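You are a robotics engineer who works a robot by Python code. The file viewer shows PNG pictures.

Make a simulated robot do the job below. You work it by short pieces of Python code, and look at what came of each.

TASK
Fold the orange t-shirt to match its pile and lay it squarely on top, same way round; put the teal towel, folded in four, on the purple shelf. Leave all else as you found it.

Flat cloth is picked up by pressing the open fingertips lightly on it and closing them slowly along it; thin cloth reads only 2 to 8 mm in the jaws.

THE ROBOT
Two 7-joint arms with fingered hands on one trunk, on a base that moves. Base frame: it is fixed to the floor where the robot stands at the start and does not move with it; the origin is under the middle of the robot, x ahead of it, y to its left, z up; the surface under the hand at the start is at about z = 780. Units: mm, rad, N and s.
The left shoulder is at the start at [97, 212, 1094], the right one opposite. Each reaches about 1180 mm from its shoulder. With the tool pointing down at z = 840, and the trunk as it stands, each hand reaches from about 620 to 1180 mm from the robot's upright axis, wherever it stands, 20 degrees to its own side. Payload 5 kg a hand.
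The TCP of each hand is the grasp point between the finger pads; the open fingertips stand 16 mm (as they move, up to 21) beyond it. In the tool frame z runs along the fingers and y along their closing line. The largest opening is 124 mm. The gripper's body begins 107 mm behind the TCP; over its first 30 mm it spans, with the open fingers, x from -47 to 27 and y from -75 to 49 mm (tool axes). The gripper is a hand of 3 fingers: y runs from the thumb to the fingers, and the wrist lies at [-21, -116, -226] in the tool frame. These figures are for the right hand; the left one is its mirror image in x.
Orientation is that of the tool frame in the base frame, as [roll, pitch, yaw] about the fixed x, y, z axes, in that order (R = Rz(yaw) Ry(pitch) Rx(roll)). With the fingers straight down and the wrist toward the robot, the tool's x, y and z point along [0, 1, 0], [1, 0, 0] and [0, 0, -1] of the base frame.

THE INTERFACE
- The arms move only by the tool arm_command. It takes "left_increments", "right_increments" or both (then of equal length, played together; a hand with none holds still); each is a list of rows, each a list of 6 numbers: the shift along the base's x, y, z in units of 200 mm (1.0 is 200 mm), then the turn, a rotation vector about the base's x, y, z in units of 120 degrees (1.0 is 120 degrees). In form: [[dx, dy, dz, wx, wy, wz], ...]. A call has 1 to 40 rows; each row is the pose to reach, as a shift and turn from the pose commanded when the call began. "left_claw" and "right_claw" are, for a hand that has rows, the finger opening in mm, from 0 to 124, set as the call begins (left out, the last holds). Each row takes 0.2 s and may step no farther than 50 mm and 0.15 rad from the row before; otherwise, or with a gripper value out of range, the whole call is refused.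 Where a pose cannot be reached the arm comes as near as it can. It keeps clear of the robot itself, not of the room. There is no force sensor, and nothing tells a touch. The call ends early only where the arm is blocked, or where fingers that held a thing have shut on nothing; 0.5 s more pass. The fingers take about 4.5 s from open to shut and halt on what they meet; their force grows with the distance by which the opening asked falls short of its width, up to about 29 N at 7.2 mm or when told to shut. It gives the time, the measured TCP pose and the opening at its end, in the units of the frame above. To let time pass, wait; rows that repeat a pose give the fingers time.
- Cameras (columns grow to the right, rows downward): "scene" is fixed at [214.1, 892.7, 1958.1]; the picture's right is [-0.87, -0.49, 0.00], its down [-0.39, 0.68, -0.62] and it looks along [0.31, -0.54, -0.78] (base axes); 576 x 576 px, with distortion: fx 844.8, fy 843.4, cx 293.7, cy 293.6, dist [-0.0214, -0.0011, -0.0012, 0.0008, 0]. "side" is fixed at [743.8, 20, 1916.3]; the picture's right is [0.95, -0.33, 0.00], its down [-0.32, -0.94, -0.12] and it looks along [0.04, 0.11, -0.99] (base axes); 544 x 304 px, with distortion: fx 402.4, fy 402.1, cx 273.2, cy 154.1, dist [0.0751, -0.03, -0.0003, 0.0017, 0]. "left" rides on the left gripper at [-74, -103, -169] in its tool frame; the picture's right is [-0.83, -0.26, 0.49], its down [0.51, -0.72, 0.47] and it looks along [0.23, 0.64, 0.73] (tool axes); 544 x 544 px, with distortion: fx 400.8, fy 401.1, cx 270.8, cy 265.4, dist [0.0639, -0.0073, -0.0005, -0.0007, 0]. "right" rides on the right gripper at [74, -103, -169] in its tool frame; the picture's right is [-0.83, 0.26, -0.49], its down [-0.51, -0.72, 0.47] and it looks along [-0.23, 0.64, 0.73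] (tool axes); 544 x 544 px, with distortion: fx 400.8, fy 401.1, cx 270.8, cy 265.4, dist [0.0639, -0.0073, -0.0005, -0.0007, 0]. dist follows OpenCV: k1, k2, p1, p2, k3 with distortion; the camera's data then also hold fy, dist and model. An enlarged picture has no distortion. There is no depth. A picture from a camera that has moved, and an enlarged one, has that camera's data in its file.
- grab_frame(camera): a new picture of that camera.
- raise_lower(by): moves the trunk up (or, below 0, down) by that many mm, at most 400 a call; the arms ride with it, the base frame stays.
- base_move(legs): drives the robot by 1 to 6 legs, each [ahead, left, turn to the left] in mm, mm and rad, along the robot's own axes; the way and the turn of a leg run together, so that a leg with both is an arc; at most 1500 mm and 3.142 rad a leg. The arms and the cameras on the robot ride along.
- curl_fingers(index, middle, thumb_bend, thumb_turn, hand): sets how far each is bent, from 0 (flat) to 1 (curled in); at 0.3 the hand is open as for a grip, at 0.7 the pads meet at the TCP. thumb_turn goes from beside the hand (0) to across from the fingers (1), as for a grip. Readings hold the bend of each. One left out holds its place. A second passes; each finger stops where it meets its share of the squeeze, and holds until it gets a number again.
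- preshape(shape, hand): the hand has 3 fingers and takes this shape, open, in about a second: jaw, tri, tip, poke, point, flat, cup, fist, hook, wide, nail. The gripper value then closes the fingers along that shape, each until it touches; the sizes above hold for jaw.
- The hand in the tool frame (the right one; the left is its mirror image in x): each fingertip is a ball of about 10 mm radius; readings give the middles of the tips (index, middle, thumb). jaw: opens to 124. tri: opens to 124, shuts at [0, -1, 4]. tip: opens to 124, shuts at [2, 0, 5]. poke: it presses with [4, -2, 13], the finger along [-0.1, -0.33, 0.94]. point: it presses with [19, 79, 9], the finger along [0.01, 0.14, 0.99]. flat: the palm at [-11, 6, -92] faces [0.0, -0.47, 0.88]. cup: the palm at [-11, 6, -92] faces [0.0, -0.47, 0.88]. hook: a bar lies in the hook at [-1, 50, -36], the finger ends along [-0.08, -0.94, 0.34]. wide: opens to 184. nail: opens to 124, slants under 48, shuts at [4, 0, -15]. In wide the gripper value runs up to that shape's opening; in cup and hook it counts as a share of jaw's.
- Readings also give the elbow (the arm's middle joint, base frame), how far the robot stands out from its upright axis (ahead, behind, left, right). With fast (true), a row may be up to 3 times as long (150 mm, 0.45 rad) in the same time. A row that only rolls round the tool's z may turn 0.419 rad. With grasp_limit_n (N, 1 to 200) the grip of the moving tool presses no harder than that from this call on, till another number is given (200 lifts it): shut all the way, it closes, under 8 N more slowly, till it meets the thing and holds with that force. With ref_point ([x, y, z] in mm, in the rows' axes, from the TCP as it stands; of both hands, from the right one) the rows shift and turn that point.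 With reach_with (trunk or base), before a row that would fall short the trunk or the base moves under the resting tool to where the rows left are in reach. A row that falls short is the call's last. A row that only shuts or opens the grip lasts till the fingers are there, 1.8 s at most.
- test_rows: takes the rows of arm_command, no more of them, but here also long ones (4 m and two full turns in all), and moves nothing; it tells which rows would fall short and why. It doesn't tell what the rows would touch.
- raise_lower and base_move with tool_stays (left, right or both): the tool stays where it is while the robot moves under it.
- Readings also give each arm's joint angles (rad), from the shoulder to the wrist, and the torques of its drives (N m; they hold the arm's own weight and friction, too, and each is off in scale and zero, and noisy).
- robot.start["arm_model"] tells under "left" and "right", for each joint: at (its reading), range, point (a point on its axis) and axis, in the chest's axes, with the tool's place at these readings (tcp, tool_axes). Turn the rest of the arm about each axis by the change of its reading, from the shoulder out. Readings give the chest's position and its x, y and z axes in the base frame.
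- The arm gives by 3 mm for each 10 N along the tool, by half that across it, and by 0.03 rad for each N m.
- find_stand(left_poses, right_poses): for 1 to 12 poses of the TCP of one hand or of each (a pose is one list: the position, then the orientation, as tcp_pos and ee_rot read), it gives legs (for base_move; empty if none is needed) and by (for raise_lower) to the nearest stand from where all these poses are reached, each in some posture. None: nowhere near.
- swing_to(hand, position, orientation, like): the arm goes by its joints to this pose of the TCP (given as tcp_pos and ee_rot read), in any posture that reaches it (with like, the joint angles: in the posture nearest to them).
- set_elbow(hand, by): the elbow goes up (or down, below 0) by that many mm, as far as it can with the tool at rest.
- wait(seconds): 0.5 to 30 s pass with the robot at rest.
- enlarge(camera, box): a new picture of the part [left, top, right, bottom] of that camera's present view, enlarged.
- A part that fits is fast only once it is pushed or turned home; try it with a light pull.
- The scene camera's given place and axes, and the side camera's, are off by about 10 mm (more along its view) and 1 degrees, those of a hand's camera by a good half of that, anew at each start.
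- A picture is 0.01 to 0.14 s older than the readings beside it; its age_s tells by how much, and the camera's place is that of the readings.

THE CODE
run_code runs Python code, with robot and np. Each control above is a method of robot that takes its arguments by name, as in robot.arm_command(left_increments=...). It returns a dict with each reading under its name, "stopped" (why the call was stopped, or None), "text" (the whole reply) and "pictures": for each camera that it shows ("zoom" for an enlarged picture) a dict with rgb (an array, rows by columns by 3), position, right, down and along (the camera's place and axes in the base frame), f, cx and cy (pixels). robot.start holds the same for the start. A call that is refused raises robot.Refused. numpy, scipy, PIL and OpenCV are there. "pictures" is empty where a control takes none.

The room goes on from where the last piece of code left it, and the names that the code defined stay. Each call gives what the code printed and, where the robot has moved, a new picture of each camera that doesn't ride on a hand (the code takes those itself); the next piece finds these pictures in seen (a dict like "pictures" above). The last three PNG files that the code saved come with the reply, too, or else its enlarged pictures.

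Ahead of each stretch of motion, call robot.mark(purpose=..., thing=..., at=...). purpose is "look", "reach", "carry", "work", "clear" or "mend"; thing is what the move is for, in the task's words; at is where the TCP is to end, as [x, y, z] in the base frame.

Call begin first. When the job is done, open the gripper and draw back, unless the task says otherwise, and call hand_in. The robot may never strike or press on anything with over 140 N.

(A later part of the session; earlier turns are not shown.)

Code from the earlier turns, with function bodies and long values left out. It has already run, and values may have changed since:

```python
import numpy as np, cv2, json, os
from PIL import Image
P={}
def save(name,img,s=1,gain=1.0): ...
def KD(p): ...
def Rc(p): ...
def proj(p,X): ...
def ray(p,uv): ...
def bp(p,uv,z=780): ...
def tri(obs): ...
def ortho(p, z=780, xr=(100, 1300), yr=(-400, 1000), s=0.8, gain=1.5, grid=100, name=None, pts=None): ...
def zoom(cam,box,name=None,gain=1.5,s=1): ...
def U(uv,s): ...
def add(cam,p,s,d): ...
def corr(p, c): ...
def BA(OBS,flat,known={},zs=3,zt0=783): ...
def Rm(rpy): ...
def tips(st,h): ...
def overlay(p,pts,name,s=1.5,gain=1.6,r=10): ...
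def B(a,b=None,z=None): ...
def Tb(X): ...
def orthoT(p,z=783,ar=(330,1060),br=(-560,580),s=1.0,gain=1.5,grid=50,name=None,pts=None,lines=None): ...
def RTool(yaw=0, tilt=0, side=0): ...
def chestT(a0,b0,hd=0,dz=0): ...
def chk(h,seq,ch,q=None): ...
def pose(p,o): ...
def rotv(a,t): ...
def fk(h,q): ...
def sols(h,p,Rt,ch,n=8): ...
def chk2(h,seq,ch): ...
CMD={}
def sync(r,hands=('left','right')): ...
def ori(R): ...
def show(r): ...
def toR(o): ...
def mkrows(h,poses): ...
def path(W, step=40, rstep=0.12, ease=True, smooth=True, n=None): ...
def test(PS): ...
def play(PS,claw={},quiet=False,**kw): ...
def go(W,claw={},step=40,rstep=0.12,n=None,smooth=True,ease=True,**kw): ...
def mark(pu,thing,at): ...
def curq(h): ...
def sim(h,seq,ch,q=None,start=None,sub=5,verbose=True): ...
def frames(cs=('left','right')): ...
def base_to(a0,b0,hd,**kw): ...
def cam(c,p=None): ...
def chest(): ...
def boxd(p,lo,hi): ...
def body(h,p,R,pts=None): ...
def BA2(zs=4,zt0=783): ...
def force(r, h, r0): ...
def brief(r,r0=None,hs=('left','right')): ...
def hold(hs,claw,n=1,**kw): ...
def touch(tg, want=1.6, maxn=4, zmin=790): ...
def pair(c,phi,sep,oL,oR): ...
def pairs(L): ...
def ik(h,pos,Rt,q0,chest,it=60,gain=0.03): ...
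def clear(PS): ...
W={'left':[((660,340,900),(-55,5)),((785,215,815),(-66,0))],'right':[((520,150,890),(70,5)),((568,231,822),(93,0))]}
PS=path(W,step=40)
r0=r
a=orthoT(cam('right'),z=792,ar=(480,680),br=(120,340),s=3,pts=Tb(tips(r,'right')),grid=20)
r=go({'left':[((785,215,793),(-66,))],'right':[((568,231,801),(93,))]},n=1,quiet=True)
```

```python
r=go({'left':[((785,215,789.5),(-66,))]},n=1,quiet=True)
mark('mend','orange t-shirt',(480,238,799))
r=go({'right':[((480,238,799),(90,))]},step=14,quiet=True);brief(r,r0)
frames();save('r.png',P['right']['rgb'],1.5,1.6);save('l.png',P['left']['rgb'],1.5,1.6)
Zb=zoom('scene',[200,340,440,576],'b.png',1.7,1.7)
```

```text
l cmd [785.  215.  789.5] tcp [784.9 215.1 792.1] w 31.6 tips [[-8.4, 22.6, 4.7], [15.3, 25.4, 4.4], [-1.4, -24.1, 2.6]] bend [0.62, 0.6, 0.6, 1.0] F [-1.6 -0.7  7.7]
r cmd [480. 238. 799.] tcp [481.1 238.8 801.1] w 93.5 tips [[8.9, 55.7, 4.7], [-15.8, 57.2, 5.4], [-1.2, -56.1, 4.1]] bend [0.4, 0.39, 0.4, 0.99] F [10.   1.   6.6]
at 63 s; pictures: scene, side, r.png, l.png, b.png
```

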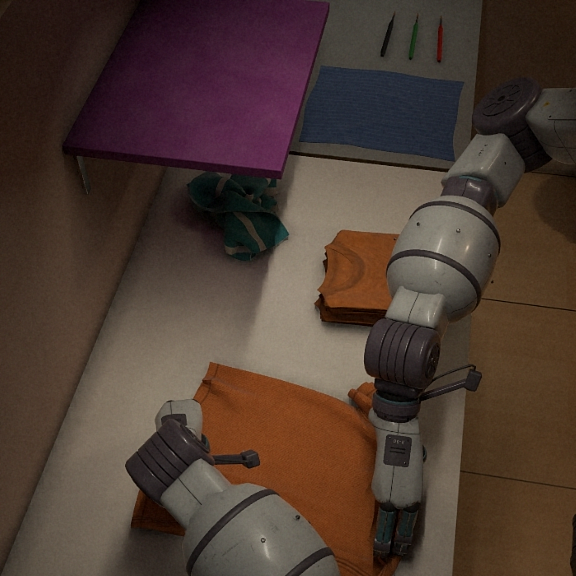

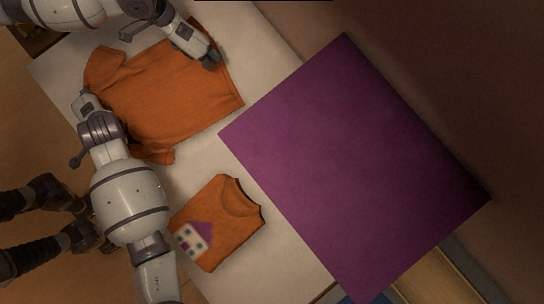

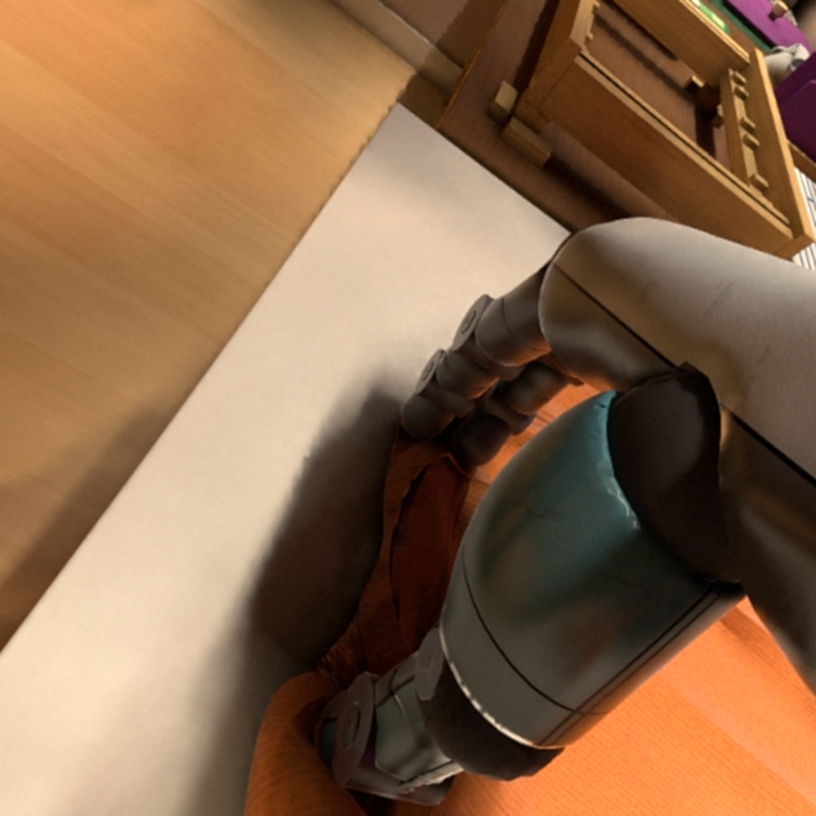

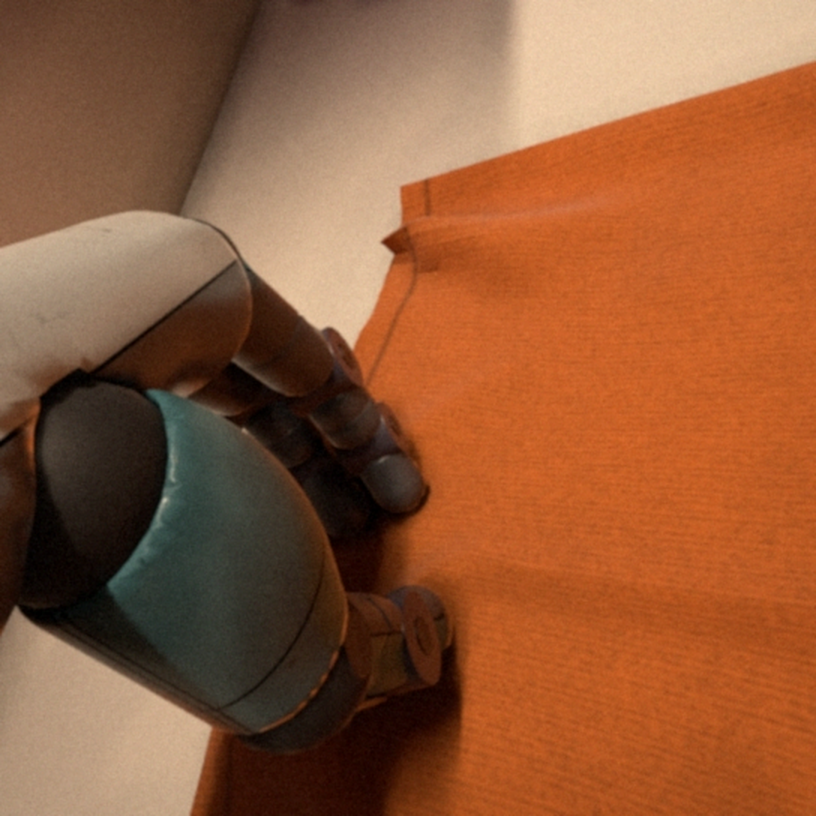

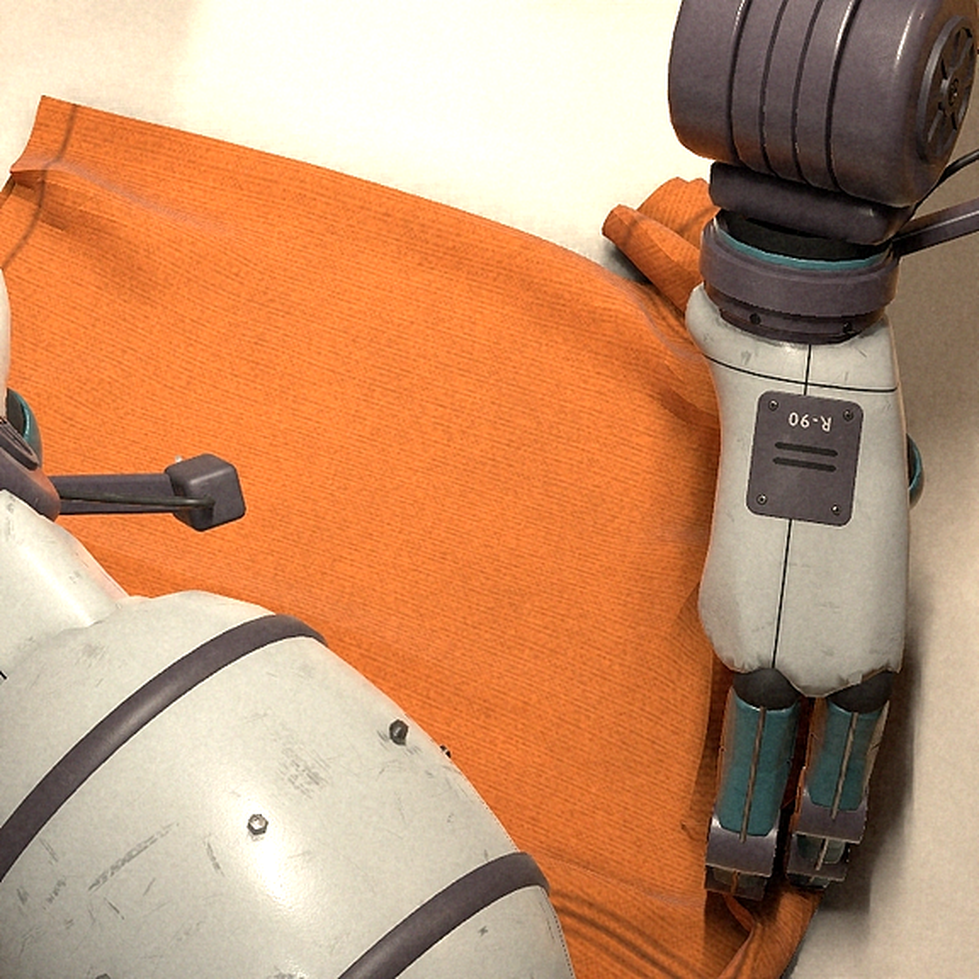

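```python
mark('mend','orange t-shirt',(440,200,900))
PS=path({'right':[((432,242,800.5),(90,)),((414,243,812),(90,)),((430,215,870),(85,)),((450,110,910),(70,))]},step=[13,13,30,40])
t=robot.test_rows(right_increments=mkrows('right',PS['right']));print(t['text'][:300])
r=play(PS);brief(r,r0)
frames(('left','right','scene','side'))
Za=zoom('side',[70,0,270,180],None)
Zb=zoom('scene',[220,340,460,576],'b.png',1.7,1.7)
orthoT(cam('side',Za),z=790,ar=(350,950),br=(-80,520),s=1.6,name='c.png')
save('r.png',P['right']['rgb'],1.5,1.6)
```

```text
every row is in reach
right fingertips at the last pose, as now bent (base frame): [[376.0, 314.0, 905.0], [401.0, 315.0, 905.0], [386.0, 202.0, 906.0]]
l tcp [785.1 215.3 792.1] ori [-66.   -0.   -0.1] w 31.6 elb [ 391.  576. 1013.] q [ 0.98  0.41 -0.84  1.38  1.1  -1.08 -0.58] tq [41.2  3.4 14.   9.2 -0.5  0.4  0.6]
r tcp [450.4 109.8 909.9] ori [69.8 -0.   0.2] w 98.3 elb [ 270. -418. 1169.] q [ 1.09  1.07 -1.31  2.38  1.   -0.89  0.06] tq [30.9  7.4 12.6  2.6  0.2  1.8  0.1]
l cmd [785.  215.  789.5] tcp [785.1 215.3 792.1] w 31.6 tips [[-7.9, 22.8, 5.1], [15.0, 25.9, 4.7], [-0.2, -23.7, 3.1]] bend [0.62, 0.6, 0.6, 1.0] F [-1.9 -0.8  7. ]
r cmd [450. 110. 910.] tcp [450.4 109.8 909.9] w 98.3 tips [[9.3, 59.5, 5.2], [-16.5, 60.4, 5.4], [0.5, -61.0, 3.3]] bend [0.38, 0.38, 0.39, 0.99] F [10.4  7.5 14.6]
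at 66 s; pictures: scene, side, b.png, c.png, r.png
```

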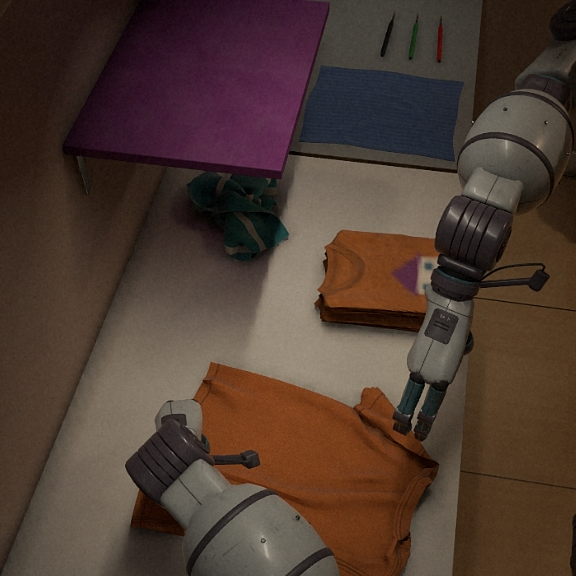

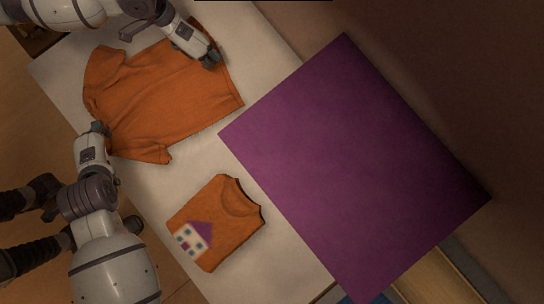

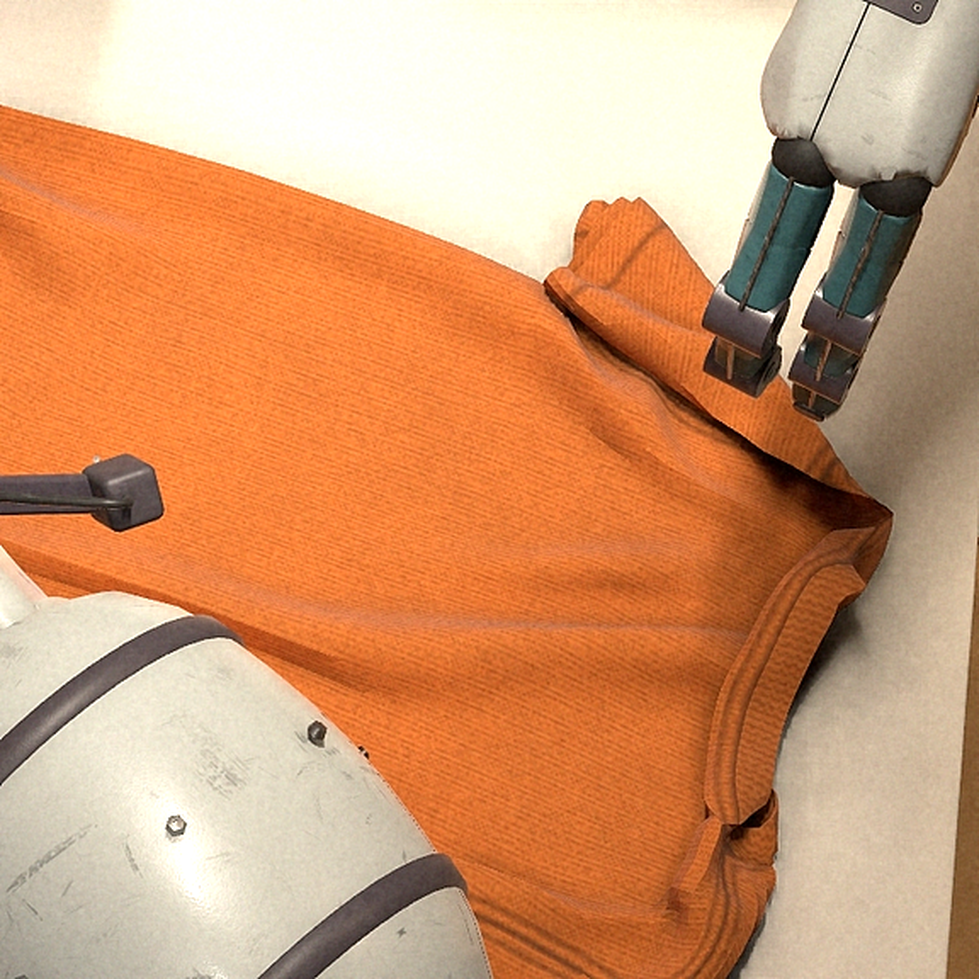

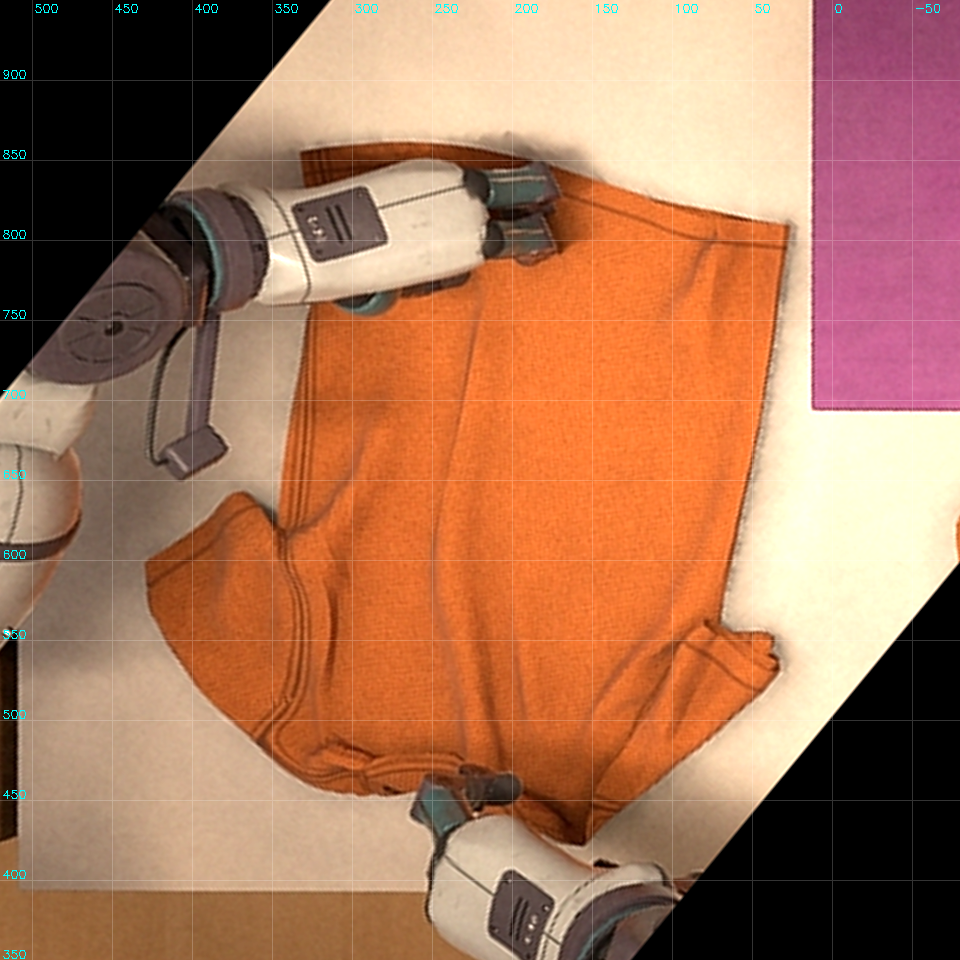

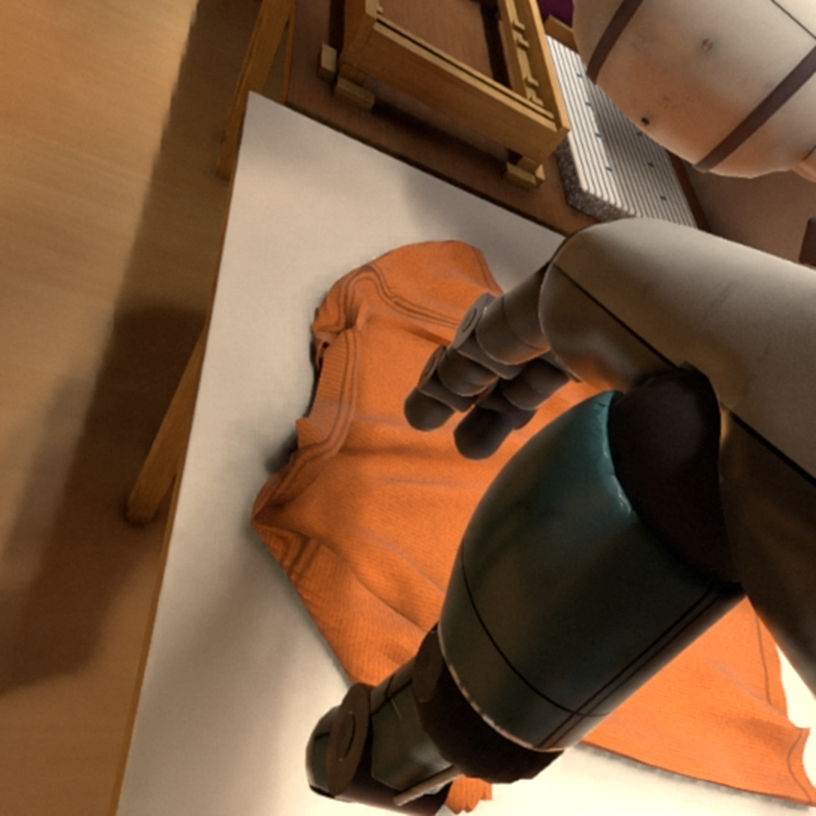

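```python
Zb=zoom('scene',[340,375,450,485],'a.png',1.7,1.7)
Zc=zoom('scene',[350,470,456,576],'b.png',1.7,1.7)
Zd=zoom('right',[150,140,330,400],'c.png',1.5,1.8)
```

```text
at 66 s; pictures: a.png, b.png, c.png
```

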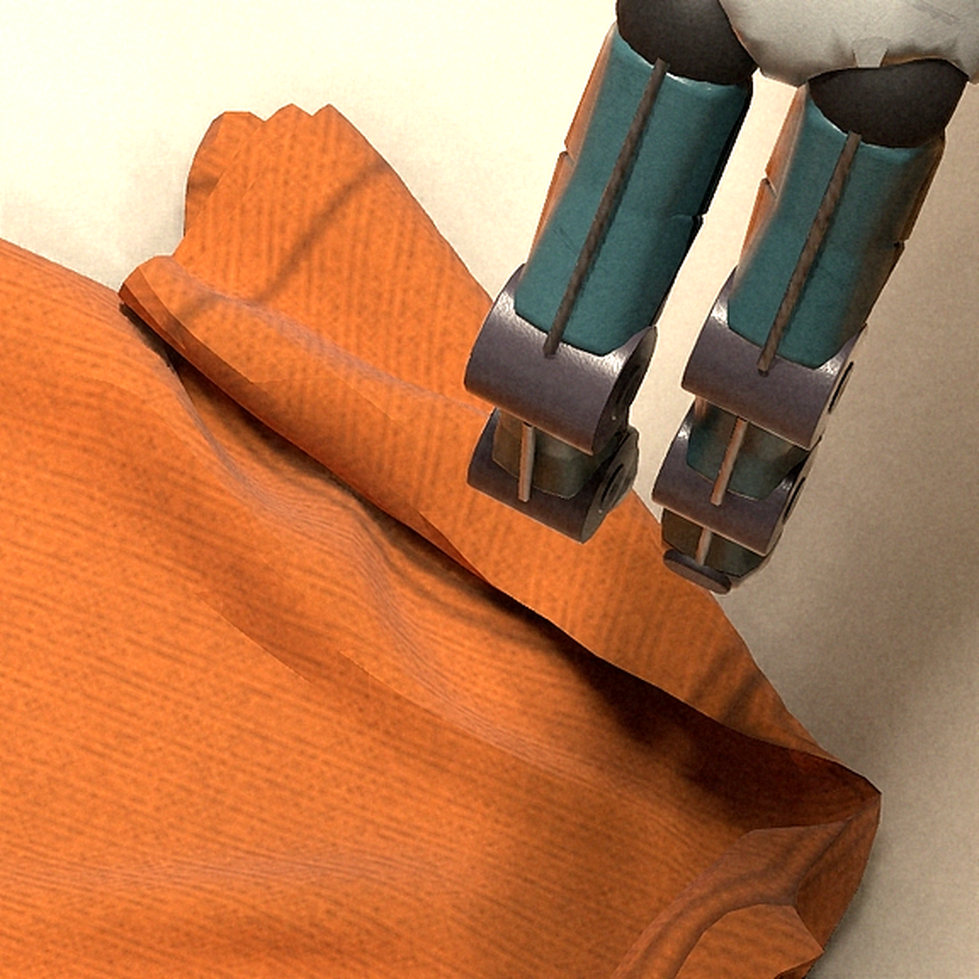

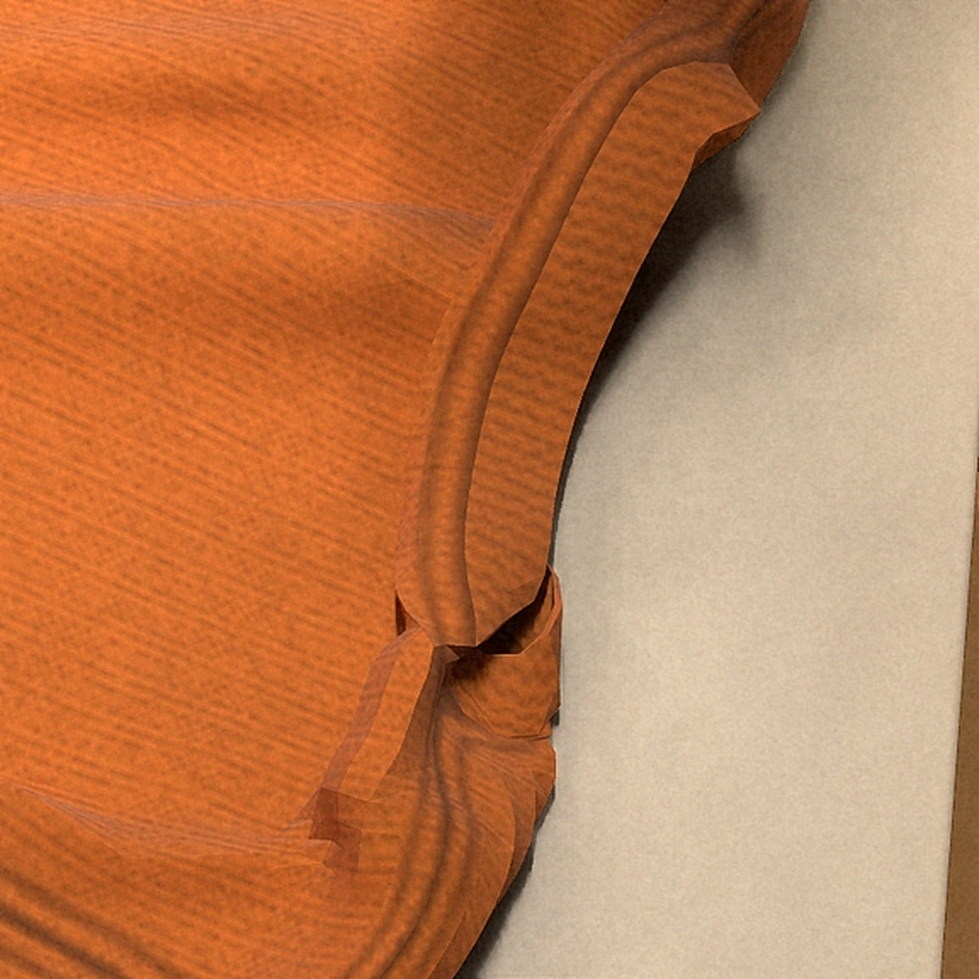

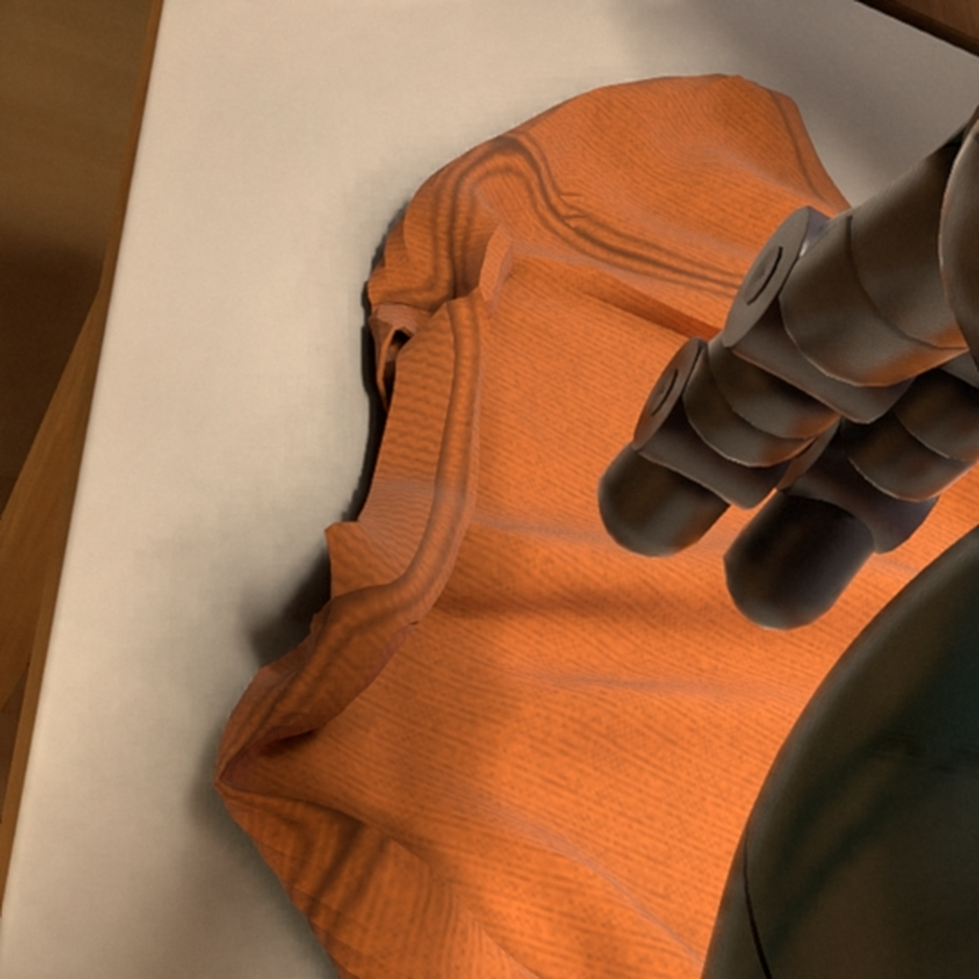

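```python
mark('mend','orange t-shirt',(466,258,802))
r=go({'right':[((460,220,860),(85,)),((466,258,818),(92,))]},{'right':52},step=35,quiet=True);r0=r
frames(('right',));a=orthoT(cam('right'),z=795,ar=(380,560),br=(140,360),s=3,pts=Tb(tips(r,'right')),grid=20,name='a.png')
r=go({'right':[((466,258,803),(92,))]},step=8,quiet=True);brief(r,r0)
frames(('right',));save('r.png',P['right']['rgb'],1.5,1.6)
```

```text
l cmd [785.  215.  789.5] tcp [785.2 215.3 792.1] w 31.6 tips [[-7.9, 22.8, 5.1], [15.0, 25.9, 4.7], [-0.2, -23.7, 3.1]] bend [0.62, 0.6, 0.6, 1.0] F [ 0.5 -0.8 -0.7]
r cmd [466. 258. 803.] tcp [466.7 258.6 803.6] w 41.8 tips [[7.8, 29.3, 5.2], [-15.4, 30.2, 3.5], [-0.4, -33.4, 4.1]] bend [0.57, 0.57, 0.56, 1.0] F [ 1.2  1.4 -0.7]
at 69 s; pictures: scene, side, a.png, r.png
```

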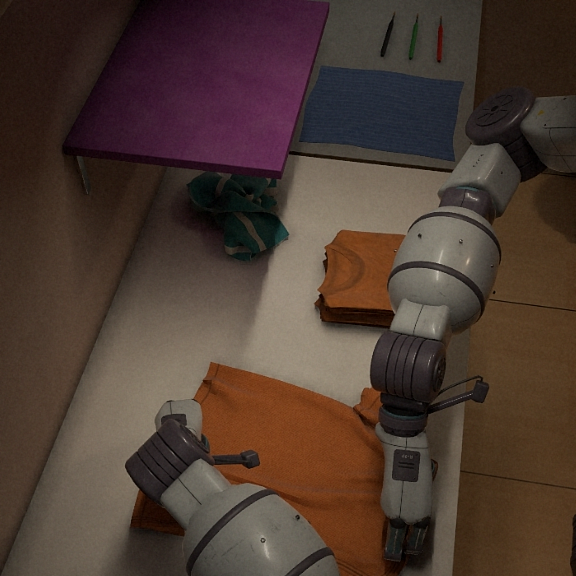

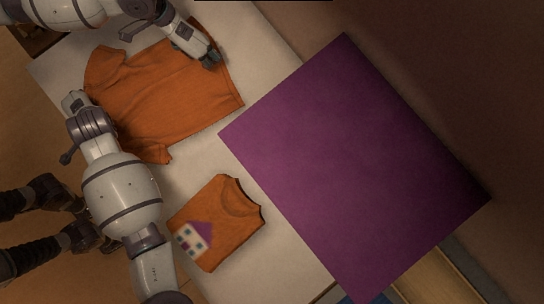

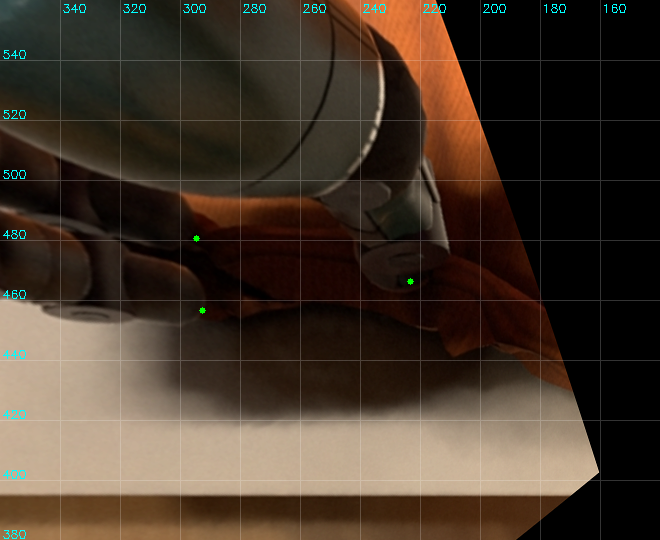

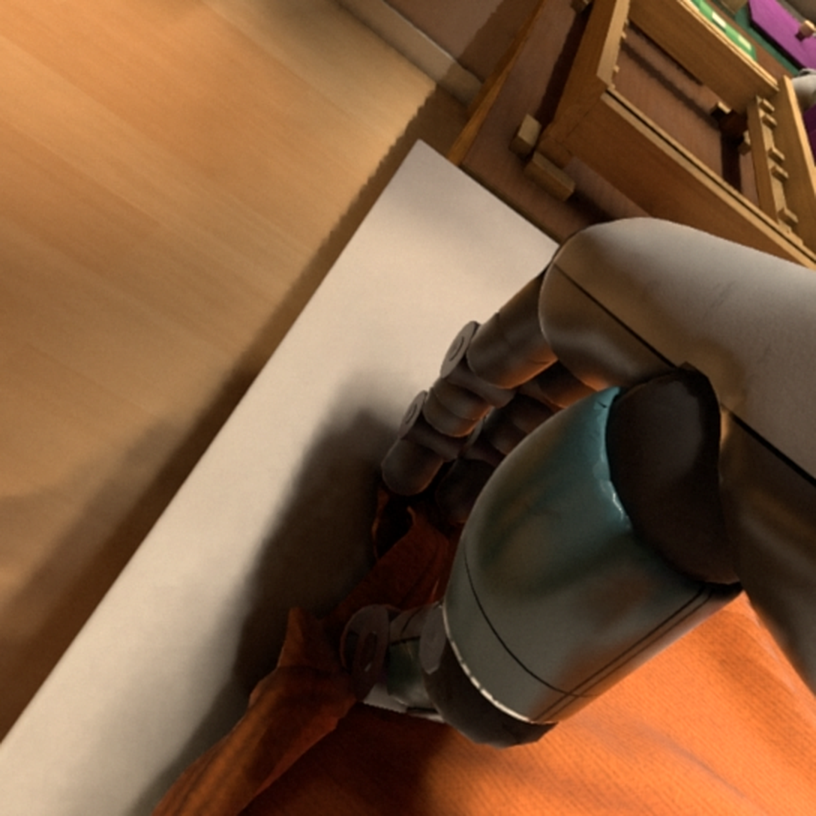

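```python
mark('mend','orange t-shirt',(408,264,799))
PS=path({'right':[((463,258,801),(92,)),((410,264,798.5),(90,)),((402,264,812),(90,)),((425,190,880),(80,)),((470,60,905),(60,))]},step=[4,11,10,30,40])
t=robot.test_rows(right_increments=mkrows('right',PS['right']));print(t['text'][:300])
r=play(PS);brief(r,r0)
frames(('left','right','scene','side'))
Za=zoom('side',[70,0,270,180],None)
Zb=zoom('scene',[320,420,476,576],'b.png',1.7,1.7)
orthoT(cam('side',Za),z=790,ar=(350,950),br=(-80,520),s=1.6,name='c.png')
save('r.png',P['right']['rgb'],1.5,1.6)
```

```text
every row is in reach
right fingertips at the last pose, as now bent (base frame): [[418.0, 248.0, 900.0], [442.0, 245.0, 901.0], [416.0, 187.0, 901.0]]
l tcp [785.2 215.4 792.1] ori [-66.   -0.   -0.1] w 31.6 elb [ 390.  576. 1014.] q [ 0.98  0.41 -0.84  1.38  1.1  -1.08 -0.58] tq [40.6  3.1 13.5  9.9 -0.4  0.4  0.6]
r tcp [470.4  60.2 904.9] ori [60.  -0.  -0.1] w 51.0 elb [ 231. -441. 1190.] q [ 1.02  1.17 -1.25  2.37  0.94 -0.84  0.16] tq [29.4 11.  13.9  5.2  0.1  1.9  0.3]
l cmd [785.  215.  789.5] tcp [785.2 215.4 792.1] w 31.6 tips [[-7.9, 22.8, 5.1], [15.0, 25.9, 4.7], [-0.2, -23.7, 3.1]] bend [0.62, 0.6, 0.6, 1.0] F [ 0.4 -0.4 -0.3]
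r cmd [470.  60. 905.] tcp [470.4  60.2 904.9] w 51.0 tips [[7.8, 35.7, 4.6], [-15.7, 35.8, 4.3], [-0.2, -36.4, 3.3]] bend [0.53, 0.53, 0.55, 1.0] F [10.7 14.9  0.7]
at 73 s; pictures: scene, side, b.png, c.png, r.png
```

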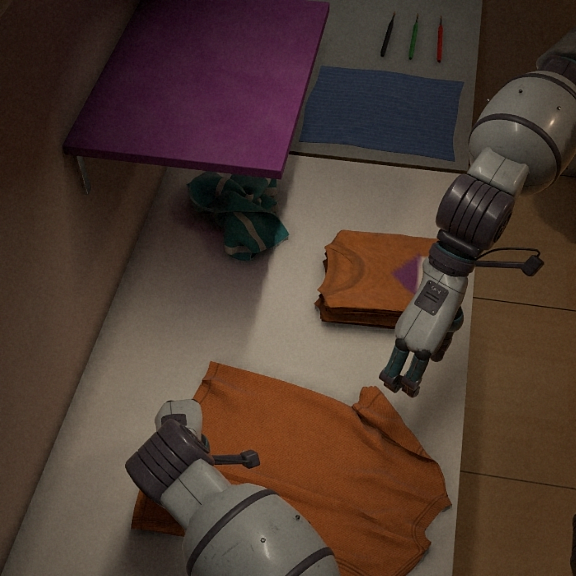

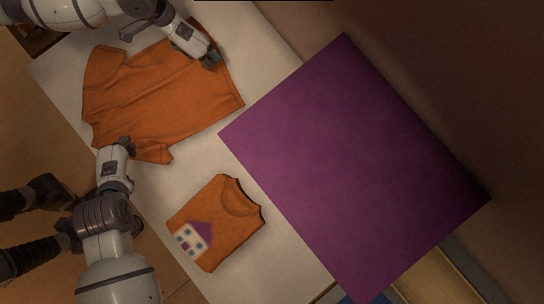

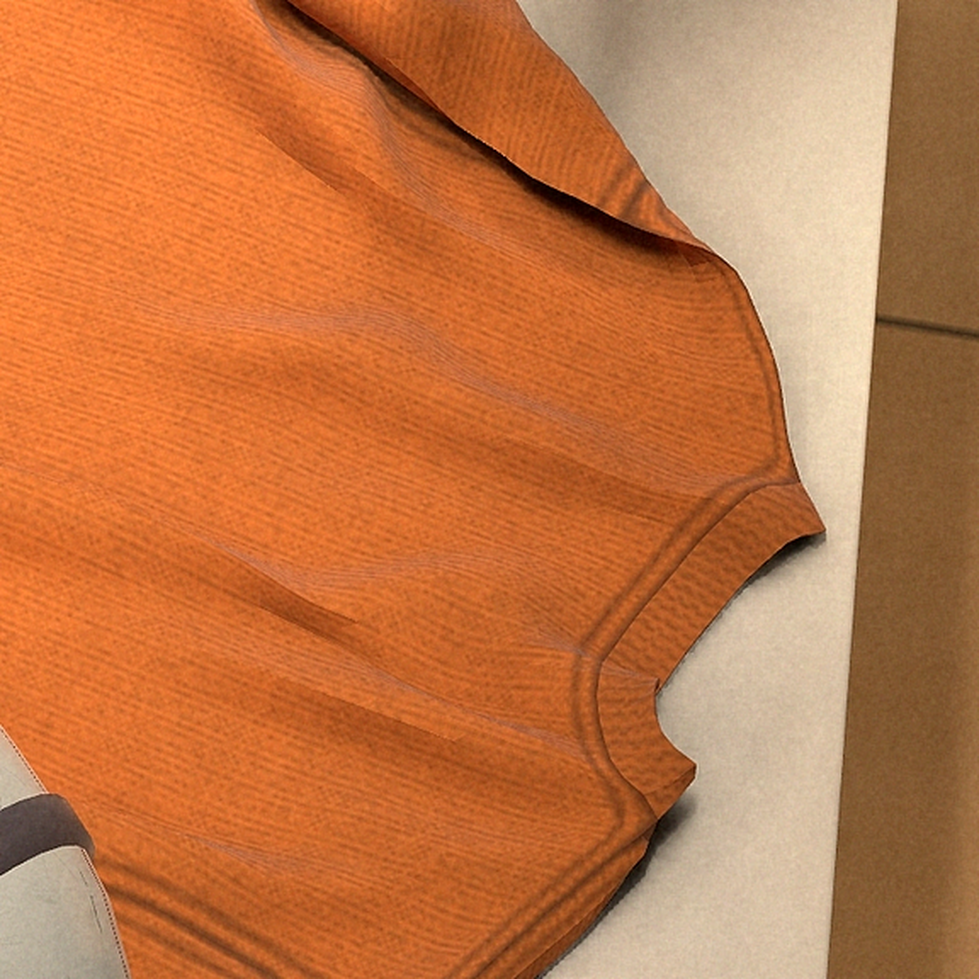

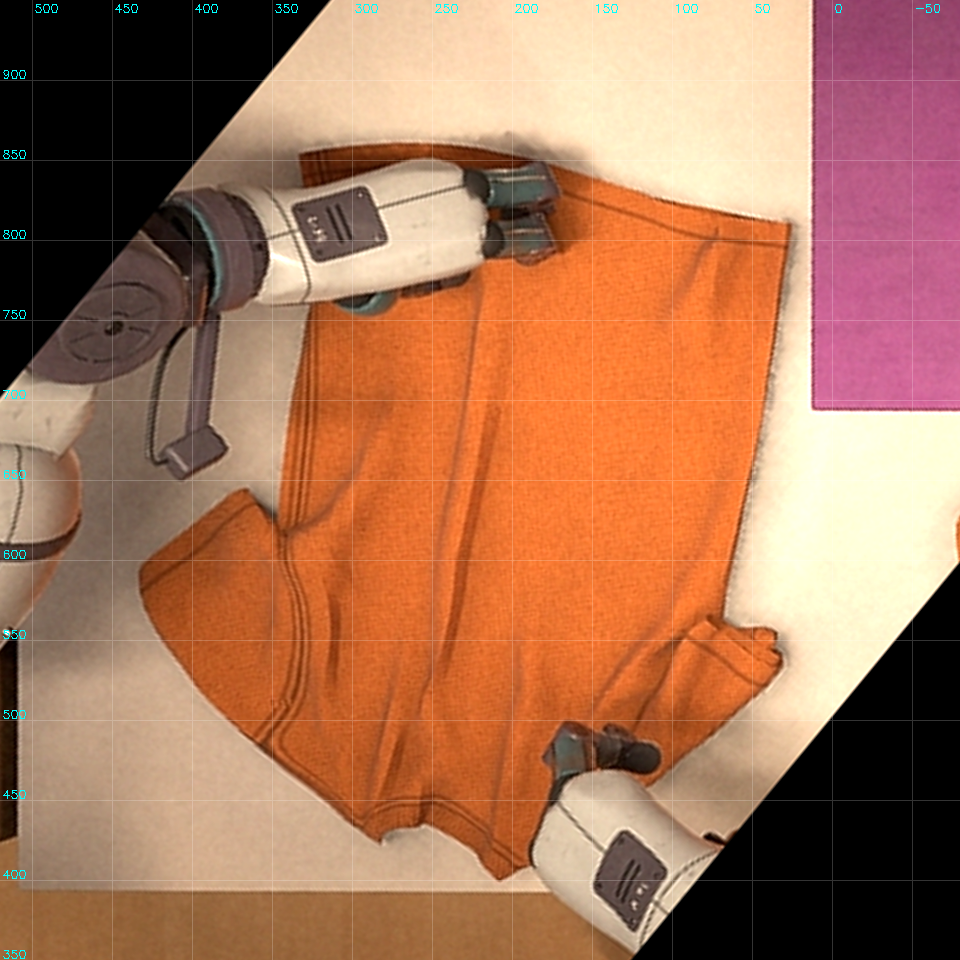

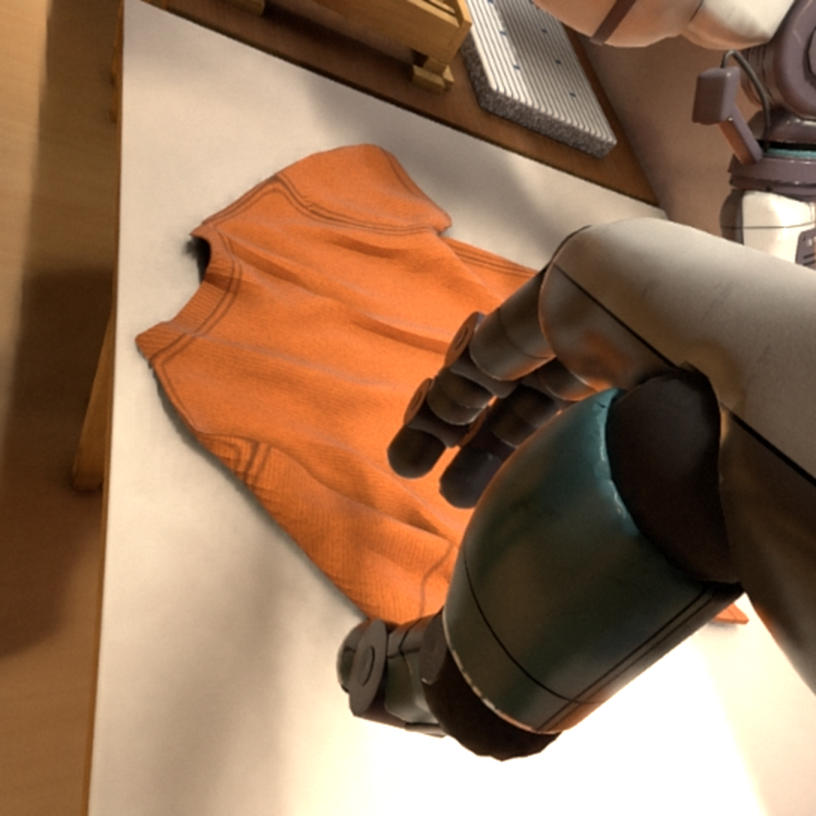

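```python
orthoT(cam('scene'),z=792,ar=(380,640),br=(-60,240),s=3,grid=20,name='b.png')
W={'left':[((783,217,830),(-66,)),((690,320,865),(-74,)),((590,404,815),(-82,))],'right':[((480,62,900),(52,)),((510,74,860),(20,)),((530,82,822),(-15,))]}
PS=path(W,step=[25,40,35]);clear(PS);t=robot.test_rows(**{h+'_increments':mkrows(h,PS[h]) for h in PS});print(t['text'][:300])
```

```text
left rows 14 ikerr 0 margin 0.65 shelf 289 @ 2 shelf2 9 wall 166 elb [ 231.  773. 1065.]
right rows 14 ikerr 0 margin 0.13 shelf 187 @ 0 shelf2 423 wall 433 elb [ 248. -319. 1013.]
arms apart 196 @ 13
every row is in reach
left fingertips at the last pose, as now bent (base frame): [[419.0, 559.0, 810.0], [441.0, 567.0, 810.0], [404.0, 604.0, 812.0]]
right fingertips at the last pose, as now bent (base frame): [[505.0, 271.0, 817.0], [507.0, 247.0, 818.0], [433.0, 256.0, 819.0]]
at 73 s; pictures: scene, side, b.png
```

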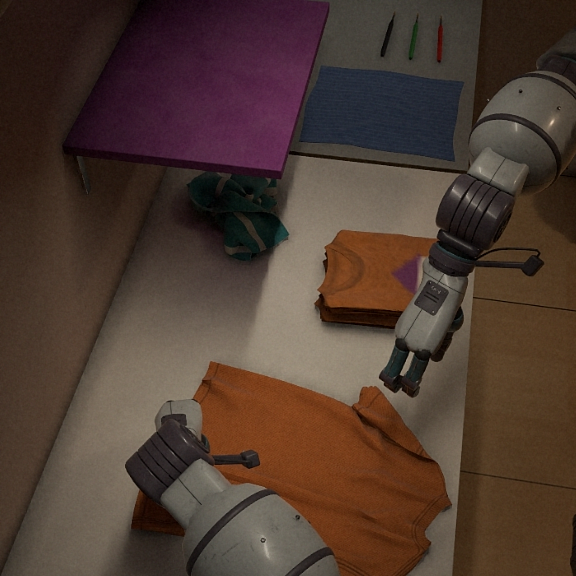

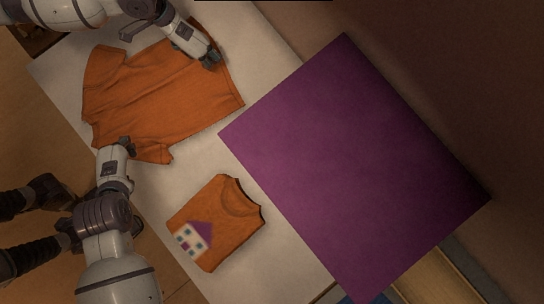

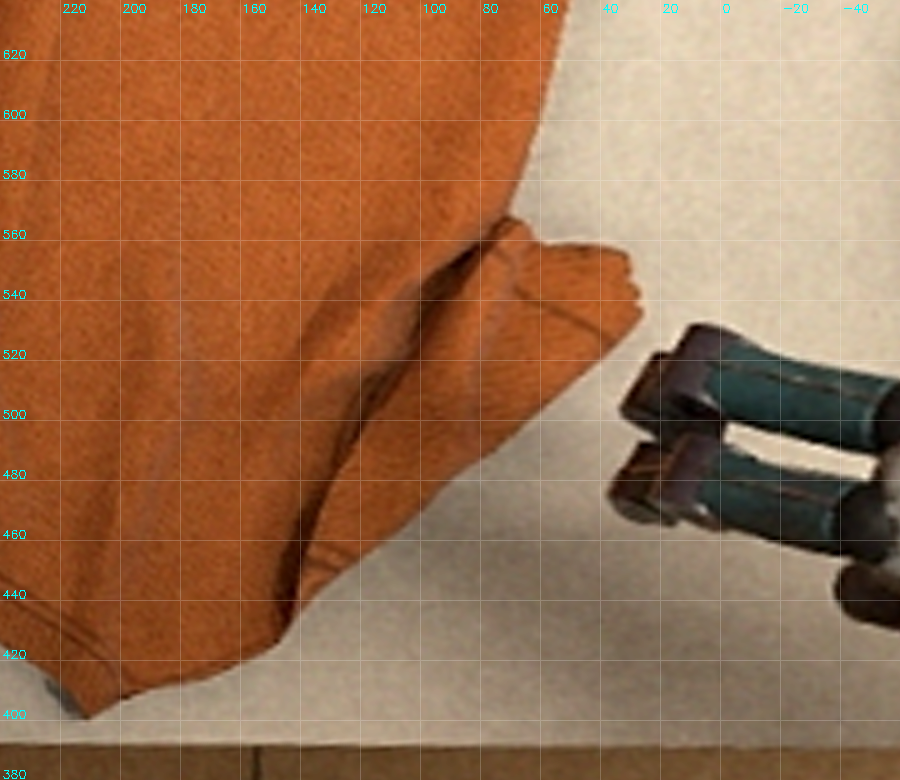

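```python
W={'left':[((781,217,828),(-66,)),((665,305,852),(-68,)),((590,404,815),(-80,))],'right':[((480,62,900),(50,)),((505,76,860),(12,)),((520,84,824),(-22,))]}
PS=path(W,step=[25,40,35]);clear(PS)
mark('reach','orange t-shirt',(590,404,796))
r=play(PS,{'left':42,'right':42});r0=r
frames()
a=orthoT(cam('left'),z=786,ar=(500,700),br=(320,480),s=3,pts=Tb(tips(r,'left')),grid=20)
b=orthoT(cam('right'),z=795,ar=(430,630),br=(0,160),s=3,pts=Tb(tips(r,'right')),grid=20)
Image.fromarray(np.hstack([a,b])).save('a.png')
Image.fromarray(np.hstack([np.clip(P[h]['rgb']*1.5,0,255).astype(np.uint8) for h in('left','right')])).save('b.png')
```

```text
left rows 15 ikerr 0 margin 0.63 shelf 291 @ 2 shelf2 30 wall 166 elb [ 229.  776. 1068.]
right rows 15 ikerr 0 margin 0.12 shelf 187 @ 0 shelf2 412 wall 444 elb [ 248. -304. 1000.]
arms apart 185 @ 7
l tcp [590.6 404.6 814.8] ori [-79.7   0.2   0.2] w 42.8 elb [ 226.  774. 1063.] q [ 0.66  0.91 -0.7   1.87  1.4  -1.09 -0.84] tq [29.5 18.3 19.2  9.6  0.6  0.6  0.7]
r tcp [520.9  83.9 824. ] ori [-21.9  -0.1  -0. ] w 42.8 elb [ 248. -304. 1000.] q [ 0.7   0.72 -1.11  2.27  0.05 -1.75  1.52] tq [30.2  5.8 10.   8.7 -1.5  0.8 -0. ]
at 77 s; pictures: scene, side, a.png, b.png
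```

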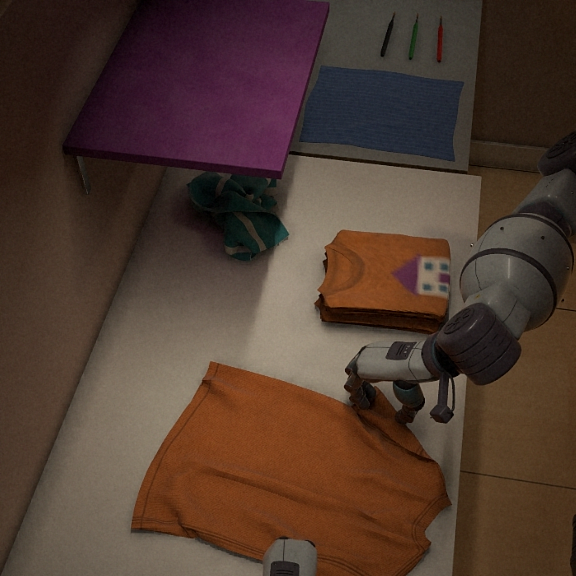

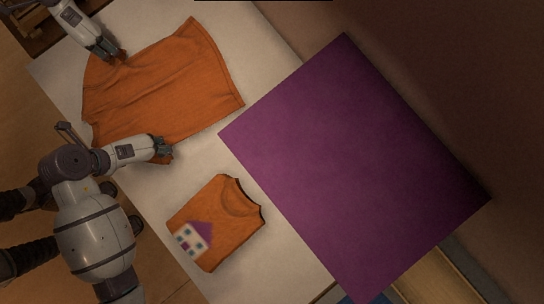

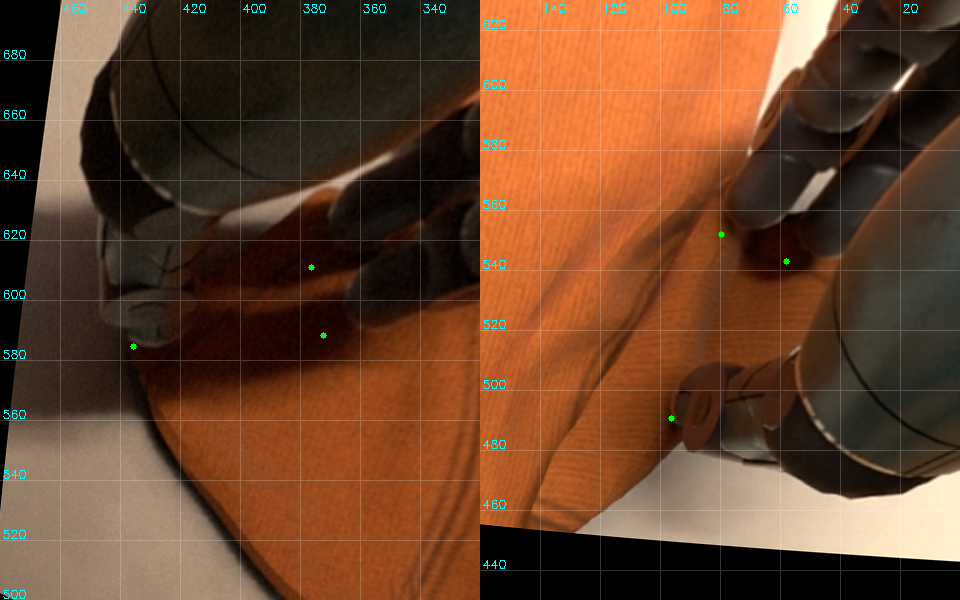

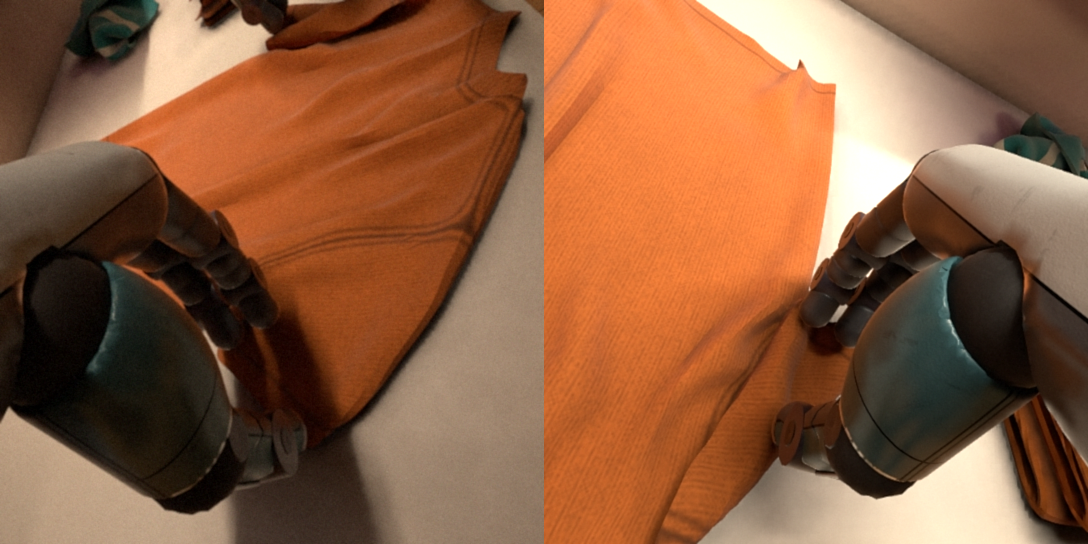

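```python
r=touch({'left':((588,399,796),(-80,)),'right':((521,86,803),(-22,))},want=1.5,zmin=788);brief(r,r0)
mark('work','orange t-shirt',CMD['left'][0])
r=hold(['left'],{'left':0},n=1,grasp_limit_n=7.5);brief(r,r0)
frames();Image.fromarray(np.hstack([np.clip(P[h]['rgb']*1.5,0,255).astype(np.uint8) for h in('left','right')])).save('b.png')
```

```text
{'left': (np.float64(796.0), np.float64(795.9)), 'right': (np.float64(803.0), np.float64(803.1))}
{'left': (np.float64(793.9), np.float64(794.2)), 'right': (np.float64(801.1), np.float64(802.2))}
{'left': (np.float64(792.2), np.float64(792.8)), 'right': (np.float64(801.1), np.float64(802.6))}
{'left': (np.float64(790.8), np.float64(792.5)), 'right': (np.float64(801.1), np.float64(802.6))}
l cmd [588.  399.  790.8] tcp [588.2 399.5 792.5] w 42.8 tips [[-8.0, 31.4, 4.3], [14.8, 31.1, 4.0], [-0.6, -32.2, 3.3]] bend [0.57, 0.57, 0.56, 1.0] F [1.5 0.5 4.7]
r cmd [521.   86.  801.1] tcp [521.   86.3 802.6] w 39.1 tips [[9.5, 30.9, 5.2], [-16.5, 31.1, 5.2], [0.2, -32.2, 4.0]] bend [0.56, 0.56, 0.58, 1.0] F [2.2 1.1 4.2]
l cmd [588.  399.  790.8] tcp [588.3 399.1 793.4] w 0.0 tips [[-8.2, 8.0, 5.5], [16.6, 5.8, 4.4], [-0.1, -10.4, 4.8]] bend [0.68, 0.71, 0.7, 1.0] F [1.8 0.  6.5]
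r cmd [521.   86.  801.1] tcp [521.   86.3 802. ] w 37.1 tips [[7.6, 28.2, 3.6], [-16.1, 26.9, 5.7], [0.2, -26.6, 3.7]] bend [0.58, 0.59, 0.58, 1.0] F [-2.   0.1  4.3]
at 82 s; pictures: scene, side, b.png
```

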